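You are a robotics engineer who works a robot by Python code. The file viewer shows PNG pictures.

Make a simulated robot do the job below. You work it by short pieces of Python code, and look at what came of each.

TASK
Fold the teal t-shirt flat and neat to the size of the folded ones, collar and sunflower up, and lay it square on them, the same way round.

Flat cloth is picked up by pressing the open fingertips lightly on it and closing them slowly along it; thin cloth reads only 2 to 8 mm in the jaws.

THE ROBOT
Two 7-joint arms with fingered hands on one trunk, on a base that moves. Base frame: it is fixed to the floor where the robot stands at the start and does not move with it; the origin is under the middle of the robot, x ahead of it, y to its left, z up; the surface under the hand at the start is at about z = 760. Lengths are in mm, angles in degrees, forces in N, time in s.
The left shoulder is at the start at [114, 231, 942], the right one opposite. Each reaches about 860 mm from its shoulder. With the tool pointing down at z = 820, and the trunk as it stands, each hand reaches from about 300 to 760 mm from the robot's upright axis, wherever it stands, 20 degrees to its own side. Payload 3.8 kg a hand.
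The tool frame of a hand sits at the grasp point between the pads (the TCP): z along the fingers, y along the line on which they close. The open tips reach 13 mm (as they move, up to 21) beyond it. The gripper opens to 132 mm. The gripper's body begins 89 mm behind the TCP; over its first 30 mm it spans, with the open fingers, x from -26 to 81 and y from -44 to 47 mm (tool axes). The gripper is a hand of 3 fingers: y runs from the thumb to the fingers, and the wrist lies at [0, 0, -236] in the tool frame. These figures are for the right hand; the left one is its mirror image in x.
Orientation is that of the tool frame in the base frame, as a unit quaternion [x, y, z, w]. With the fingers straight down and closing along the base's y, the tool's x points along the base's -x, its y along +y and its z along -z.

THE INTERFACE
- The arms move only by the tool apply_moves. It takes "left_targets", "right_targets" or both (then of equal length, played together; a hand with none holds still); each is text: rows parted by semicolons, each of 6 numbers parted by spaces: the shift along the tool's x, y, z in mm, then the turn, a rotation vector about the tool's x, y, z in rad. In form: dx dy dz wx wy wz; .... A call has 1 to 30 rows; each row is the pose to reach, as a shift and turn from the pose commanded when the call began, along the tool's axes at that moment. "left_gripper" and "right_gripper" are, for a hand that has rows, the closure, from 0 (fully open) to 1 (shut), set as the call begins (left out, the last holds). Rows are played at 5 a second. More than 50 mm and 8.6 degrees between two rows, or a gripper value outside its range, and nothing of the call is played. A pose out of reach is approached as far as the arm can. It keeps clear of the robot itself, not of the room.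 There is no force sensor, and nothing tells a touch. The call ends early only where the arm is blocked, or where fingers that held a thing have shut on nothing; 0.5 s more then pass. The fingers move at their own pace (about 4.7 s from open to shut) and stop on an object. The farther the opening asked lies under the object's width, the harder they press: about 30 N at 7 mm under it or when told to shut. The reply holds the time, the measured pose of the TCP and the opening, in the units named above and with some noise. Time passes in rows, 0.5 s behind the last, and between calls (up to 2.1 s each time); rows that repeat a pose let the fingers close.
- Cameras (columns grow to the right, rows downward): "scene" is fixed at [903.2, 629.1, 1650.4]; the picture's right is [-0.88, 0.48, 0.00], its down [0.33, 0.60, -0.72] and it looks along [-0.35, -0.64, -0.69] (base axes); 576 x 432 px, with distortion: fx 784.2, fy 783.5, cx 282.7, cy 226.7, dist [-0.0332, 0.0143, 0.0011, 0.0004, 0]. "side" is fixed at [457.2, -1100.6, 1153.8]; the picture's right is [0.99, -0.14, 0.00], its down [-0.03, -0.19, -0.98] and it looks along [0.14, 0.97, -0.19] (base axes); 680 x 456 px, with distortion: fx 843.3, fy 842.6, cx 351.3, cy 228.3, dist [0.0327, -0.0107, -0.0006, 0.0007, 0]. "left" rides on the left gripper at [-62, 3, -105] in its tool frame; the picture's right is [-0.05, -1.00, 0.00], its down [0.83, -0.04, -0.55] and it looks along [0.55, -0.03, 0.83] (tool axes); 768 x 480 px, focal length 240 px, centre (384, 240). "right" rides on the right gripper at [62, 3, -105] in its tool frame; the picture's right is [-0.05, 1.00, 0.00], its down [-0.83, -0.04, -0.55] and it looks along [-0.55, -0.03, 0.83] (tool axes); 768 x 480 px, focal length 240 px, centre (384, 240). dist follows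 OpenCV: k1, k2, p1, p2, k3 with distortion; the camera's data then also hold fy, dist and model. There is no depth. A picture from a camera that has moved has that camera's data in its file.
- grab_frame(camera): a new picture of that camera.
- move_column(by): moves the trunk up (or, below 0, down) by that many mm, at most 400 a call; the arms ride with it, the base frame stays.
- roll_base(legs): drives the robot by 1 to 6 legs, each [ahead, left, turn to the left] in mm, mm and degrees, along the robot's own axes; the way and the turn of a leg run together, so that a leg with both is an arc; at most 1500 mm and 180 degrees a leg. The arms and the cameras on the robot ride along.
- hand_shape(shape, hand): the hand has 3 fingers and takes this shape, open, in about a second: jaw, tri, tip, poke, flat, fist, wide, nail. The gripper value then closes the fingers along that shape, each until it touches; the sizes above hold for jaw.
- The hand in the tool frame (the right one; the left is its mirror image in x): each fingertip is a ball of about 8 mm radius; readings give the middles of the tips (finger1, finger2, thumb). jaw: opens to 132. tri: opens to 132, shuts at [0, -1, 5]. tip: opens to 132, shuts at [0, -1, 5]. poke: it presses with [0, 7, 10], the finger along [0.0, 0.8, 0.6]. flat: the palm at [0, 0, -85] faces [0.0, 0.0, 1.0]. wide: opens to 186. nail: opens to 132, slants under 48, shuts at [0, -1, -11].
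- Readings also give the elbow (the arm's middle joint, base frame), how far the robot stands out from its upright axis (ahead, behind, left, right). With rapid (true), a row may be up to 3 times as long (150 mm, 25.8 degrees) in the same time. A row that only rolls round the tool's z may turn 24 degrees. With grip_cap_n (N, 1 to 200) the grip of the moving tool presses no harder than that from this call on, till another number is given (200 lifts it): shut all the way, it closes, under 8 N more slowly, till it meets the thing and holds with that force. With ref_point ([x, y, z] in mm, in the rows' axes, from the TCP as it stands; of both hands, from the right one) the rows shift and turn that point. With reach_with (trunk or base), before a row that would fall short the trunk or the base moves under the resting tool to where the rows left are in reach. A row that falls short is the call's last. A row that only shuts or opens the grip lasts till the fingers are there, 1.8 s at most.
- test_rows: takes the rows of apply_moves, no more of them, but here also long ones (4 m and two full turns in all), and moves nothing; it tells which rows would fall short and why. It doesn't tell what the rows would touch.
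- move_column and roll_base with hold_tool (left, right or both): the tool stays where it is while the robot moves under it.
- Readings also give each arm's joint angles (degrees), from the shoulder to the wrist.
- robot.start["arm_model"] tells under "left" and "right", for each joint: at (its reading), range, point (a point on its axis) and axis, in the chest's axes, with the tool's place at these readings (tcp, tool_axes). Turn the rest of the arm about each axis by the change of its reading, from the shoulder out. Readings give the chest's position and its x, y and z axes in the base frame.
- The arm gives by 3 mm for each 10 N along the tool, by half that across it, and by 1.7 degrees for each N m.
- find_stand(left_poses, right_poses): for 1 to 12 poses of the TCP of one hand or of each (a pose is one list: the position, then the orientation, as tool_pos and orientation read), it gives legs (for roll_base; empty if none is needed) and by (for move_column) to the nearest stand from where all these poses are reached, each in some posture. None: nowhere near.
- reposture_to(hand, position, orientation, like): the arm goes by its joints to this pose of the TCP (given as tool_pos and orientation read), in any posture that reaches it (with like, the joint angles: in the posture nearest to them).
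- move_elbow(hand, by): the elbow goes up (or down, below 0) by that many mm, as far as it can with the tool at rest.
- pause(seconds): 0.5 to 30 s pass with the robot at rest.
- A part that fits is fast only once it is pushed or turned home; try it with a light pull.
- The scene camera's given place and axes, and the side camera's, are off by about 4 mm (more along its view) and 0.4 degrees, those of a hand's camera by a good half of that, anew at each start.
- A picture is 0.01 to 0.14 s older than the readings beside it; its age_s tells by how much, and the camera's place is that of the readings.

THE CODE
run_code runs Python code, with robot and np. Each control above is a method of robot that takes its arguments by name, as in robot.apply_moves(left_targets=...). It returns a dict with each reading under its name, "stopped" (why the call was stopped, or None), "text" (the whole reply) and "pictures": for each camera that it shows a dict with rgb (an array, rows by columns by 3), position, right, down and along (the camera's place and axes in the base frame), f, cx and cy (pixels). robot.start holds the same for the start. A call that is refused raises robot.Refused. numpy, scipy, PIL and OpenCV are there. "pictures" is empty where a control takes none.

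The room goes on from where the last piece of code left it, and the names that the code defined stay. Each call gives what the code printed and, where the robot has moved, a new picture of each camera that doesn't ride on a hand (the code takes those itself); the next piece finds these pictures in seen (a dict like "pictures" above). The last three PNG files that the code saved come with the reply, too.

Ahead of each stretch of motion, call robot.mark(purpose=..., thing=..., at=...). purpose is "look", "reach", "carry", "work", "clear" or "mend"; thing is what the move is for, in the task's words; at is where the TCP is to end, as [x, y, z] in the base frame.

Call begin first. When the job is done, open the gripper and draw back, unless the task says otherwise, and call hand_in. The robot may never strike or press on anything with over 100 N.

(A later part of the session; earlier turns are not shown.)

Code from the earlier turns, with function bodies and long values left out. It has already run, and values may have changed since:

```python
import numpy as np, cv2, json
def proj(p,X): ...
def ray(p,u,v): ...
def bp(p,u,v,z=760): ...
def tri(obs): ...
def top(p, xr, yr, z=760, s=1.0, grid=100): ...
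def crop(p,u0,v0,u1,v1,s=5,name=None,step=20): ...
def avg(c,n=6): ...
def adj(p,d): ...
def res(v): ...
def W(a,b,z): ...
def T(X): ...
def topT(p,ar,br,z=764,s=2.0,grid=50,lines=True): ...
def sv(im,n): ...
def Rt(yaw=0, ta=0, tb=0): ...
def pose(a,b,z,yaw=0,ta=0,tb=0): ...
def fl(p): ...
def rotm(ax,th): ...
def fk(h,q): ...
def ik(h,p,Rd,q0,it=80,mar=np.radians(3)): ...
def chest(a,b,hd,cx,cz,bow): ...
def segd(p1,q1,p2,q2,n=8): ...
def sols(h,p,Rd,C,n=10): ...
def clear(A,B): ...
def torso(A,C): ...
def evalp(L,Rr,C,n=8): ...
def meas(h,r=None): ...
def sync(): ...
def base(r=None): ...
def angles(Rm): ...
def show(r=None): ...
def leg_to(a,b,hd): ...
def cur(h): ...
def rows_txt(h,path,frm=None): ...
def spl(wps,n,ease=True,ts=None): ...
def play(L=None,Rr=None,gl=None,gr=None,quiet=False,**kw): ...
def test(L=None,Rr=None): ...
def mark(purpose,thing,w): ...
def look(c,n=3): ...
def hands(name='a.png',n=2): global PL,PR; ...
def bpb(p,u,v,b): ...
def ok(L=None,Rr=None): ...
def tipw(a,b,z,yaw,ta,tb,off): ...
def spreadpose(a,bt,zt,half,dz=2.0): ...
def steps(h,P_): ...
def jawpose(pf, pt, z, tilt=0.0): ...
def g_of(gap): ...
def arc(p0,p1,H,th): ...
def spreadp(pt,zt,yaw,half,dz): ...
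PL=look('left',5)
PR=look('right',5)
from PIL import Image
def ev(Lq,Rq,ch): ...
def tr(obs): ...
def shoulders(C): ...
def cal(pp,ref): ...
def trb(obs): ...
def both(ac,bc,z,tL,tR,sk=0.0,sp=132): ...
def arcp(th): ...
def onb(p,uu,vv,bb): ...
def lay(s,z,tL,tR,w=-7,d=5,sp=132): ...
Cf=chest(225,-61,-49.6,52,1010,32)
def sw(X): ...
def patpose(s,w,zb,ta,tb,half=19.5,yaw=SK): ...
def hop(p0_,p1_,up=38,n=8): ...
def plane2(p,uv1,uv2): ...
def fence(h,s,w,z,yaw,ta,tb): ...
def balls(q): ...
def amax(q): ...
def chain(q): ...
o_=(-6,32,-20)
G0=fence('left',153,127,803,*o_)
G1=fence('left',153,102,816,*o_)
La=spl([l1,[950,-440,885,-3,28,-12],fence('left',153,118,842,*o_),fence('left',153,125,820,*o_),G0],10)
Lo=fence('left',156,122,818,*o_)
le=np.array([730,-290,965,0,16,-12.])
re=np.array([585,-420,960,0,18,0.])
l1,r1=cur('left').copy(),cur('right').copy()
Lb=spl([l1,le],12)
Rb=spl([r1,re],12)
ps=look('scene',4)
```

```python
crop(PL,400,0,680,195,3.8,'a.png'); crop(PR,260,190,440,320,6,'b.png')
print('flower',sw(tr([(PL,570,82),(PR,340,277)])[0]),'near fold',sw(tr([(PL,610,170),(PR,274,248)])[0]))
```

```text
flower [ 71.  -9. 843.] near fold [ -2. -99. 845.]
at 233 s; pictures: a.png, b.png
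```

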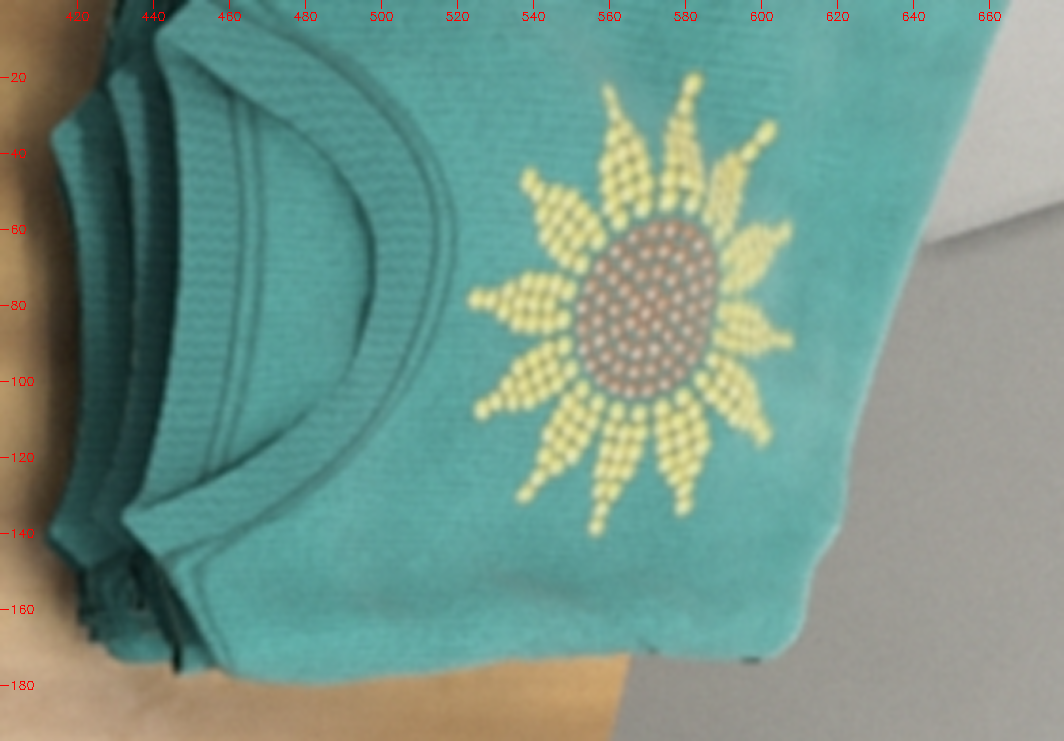

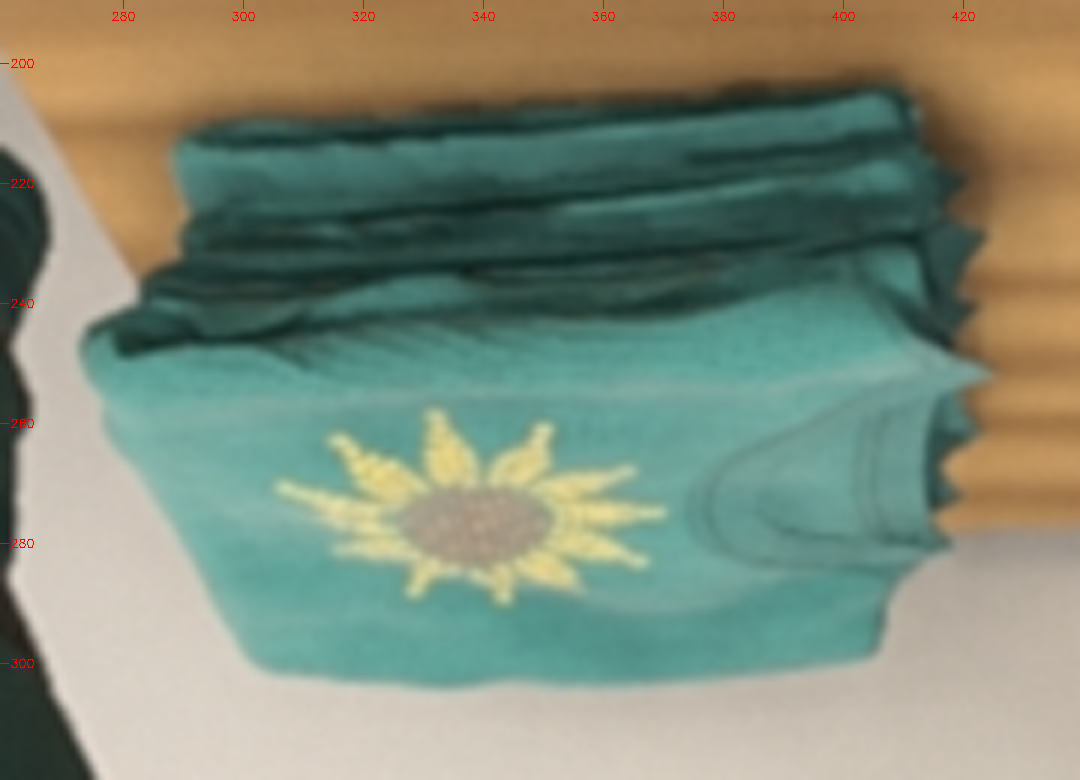

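Request:
hand_in()

```text
Handed in.
```

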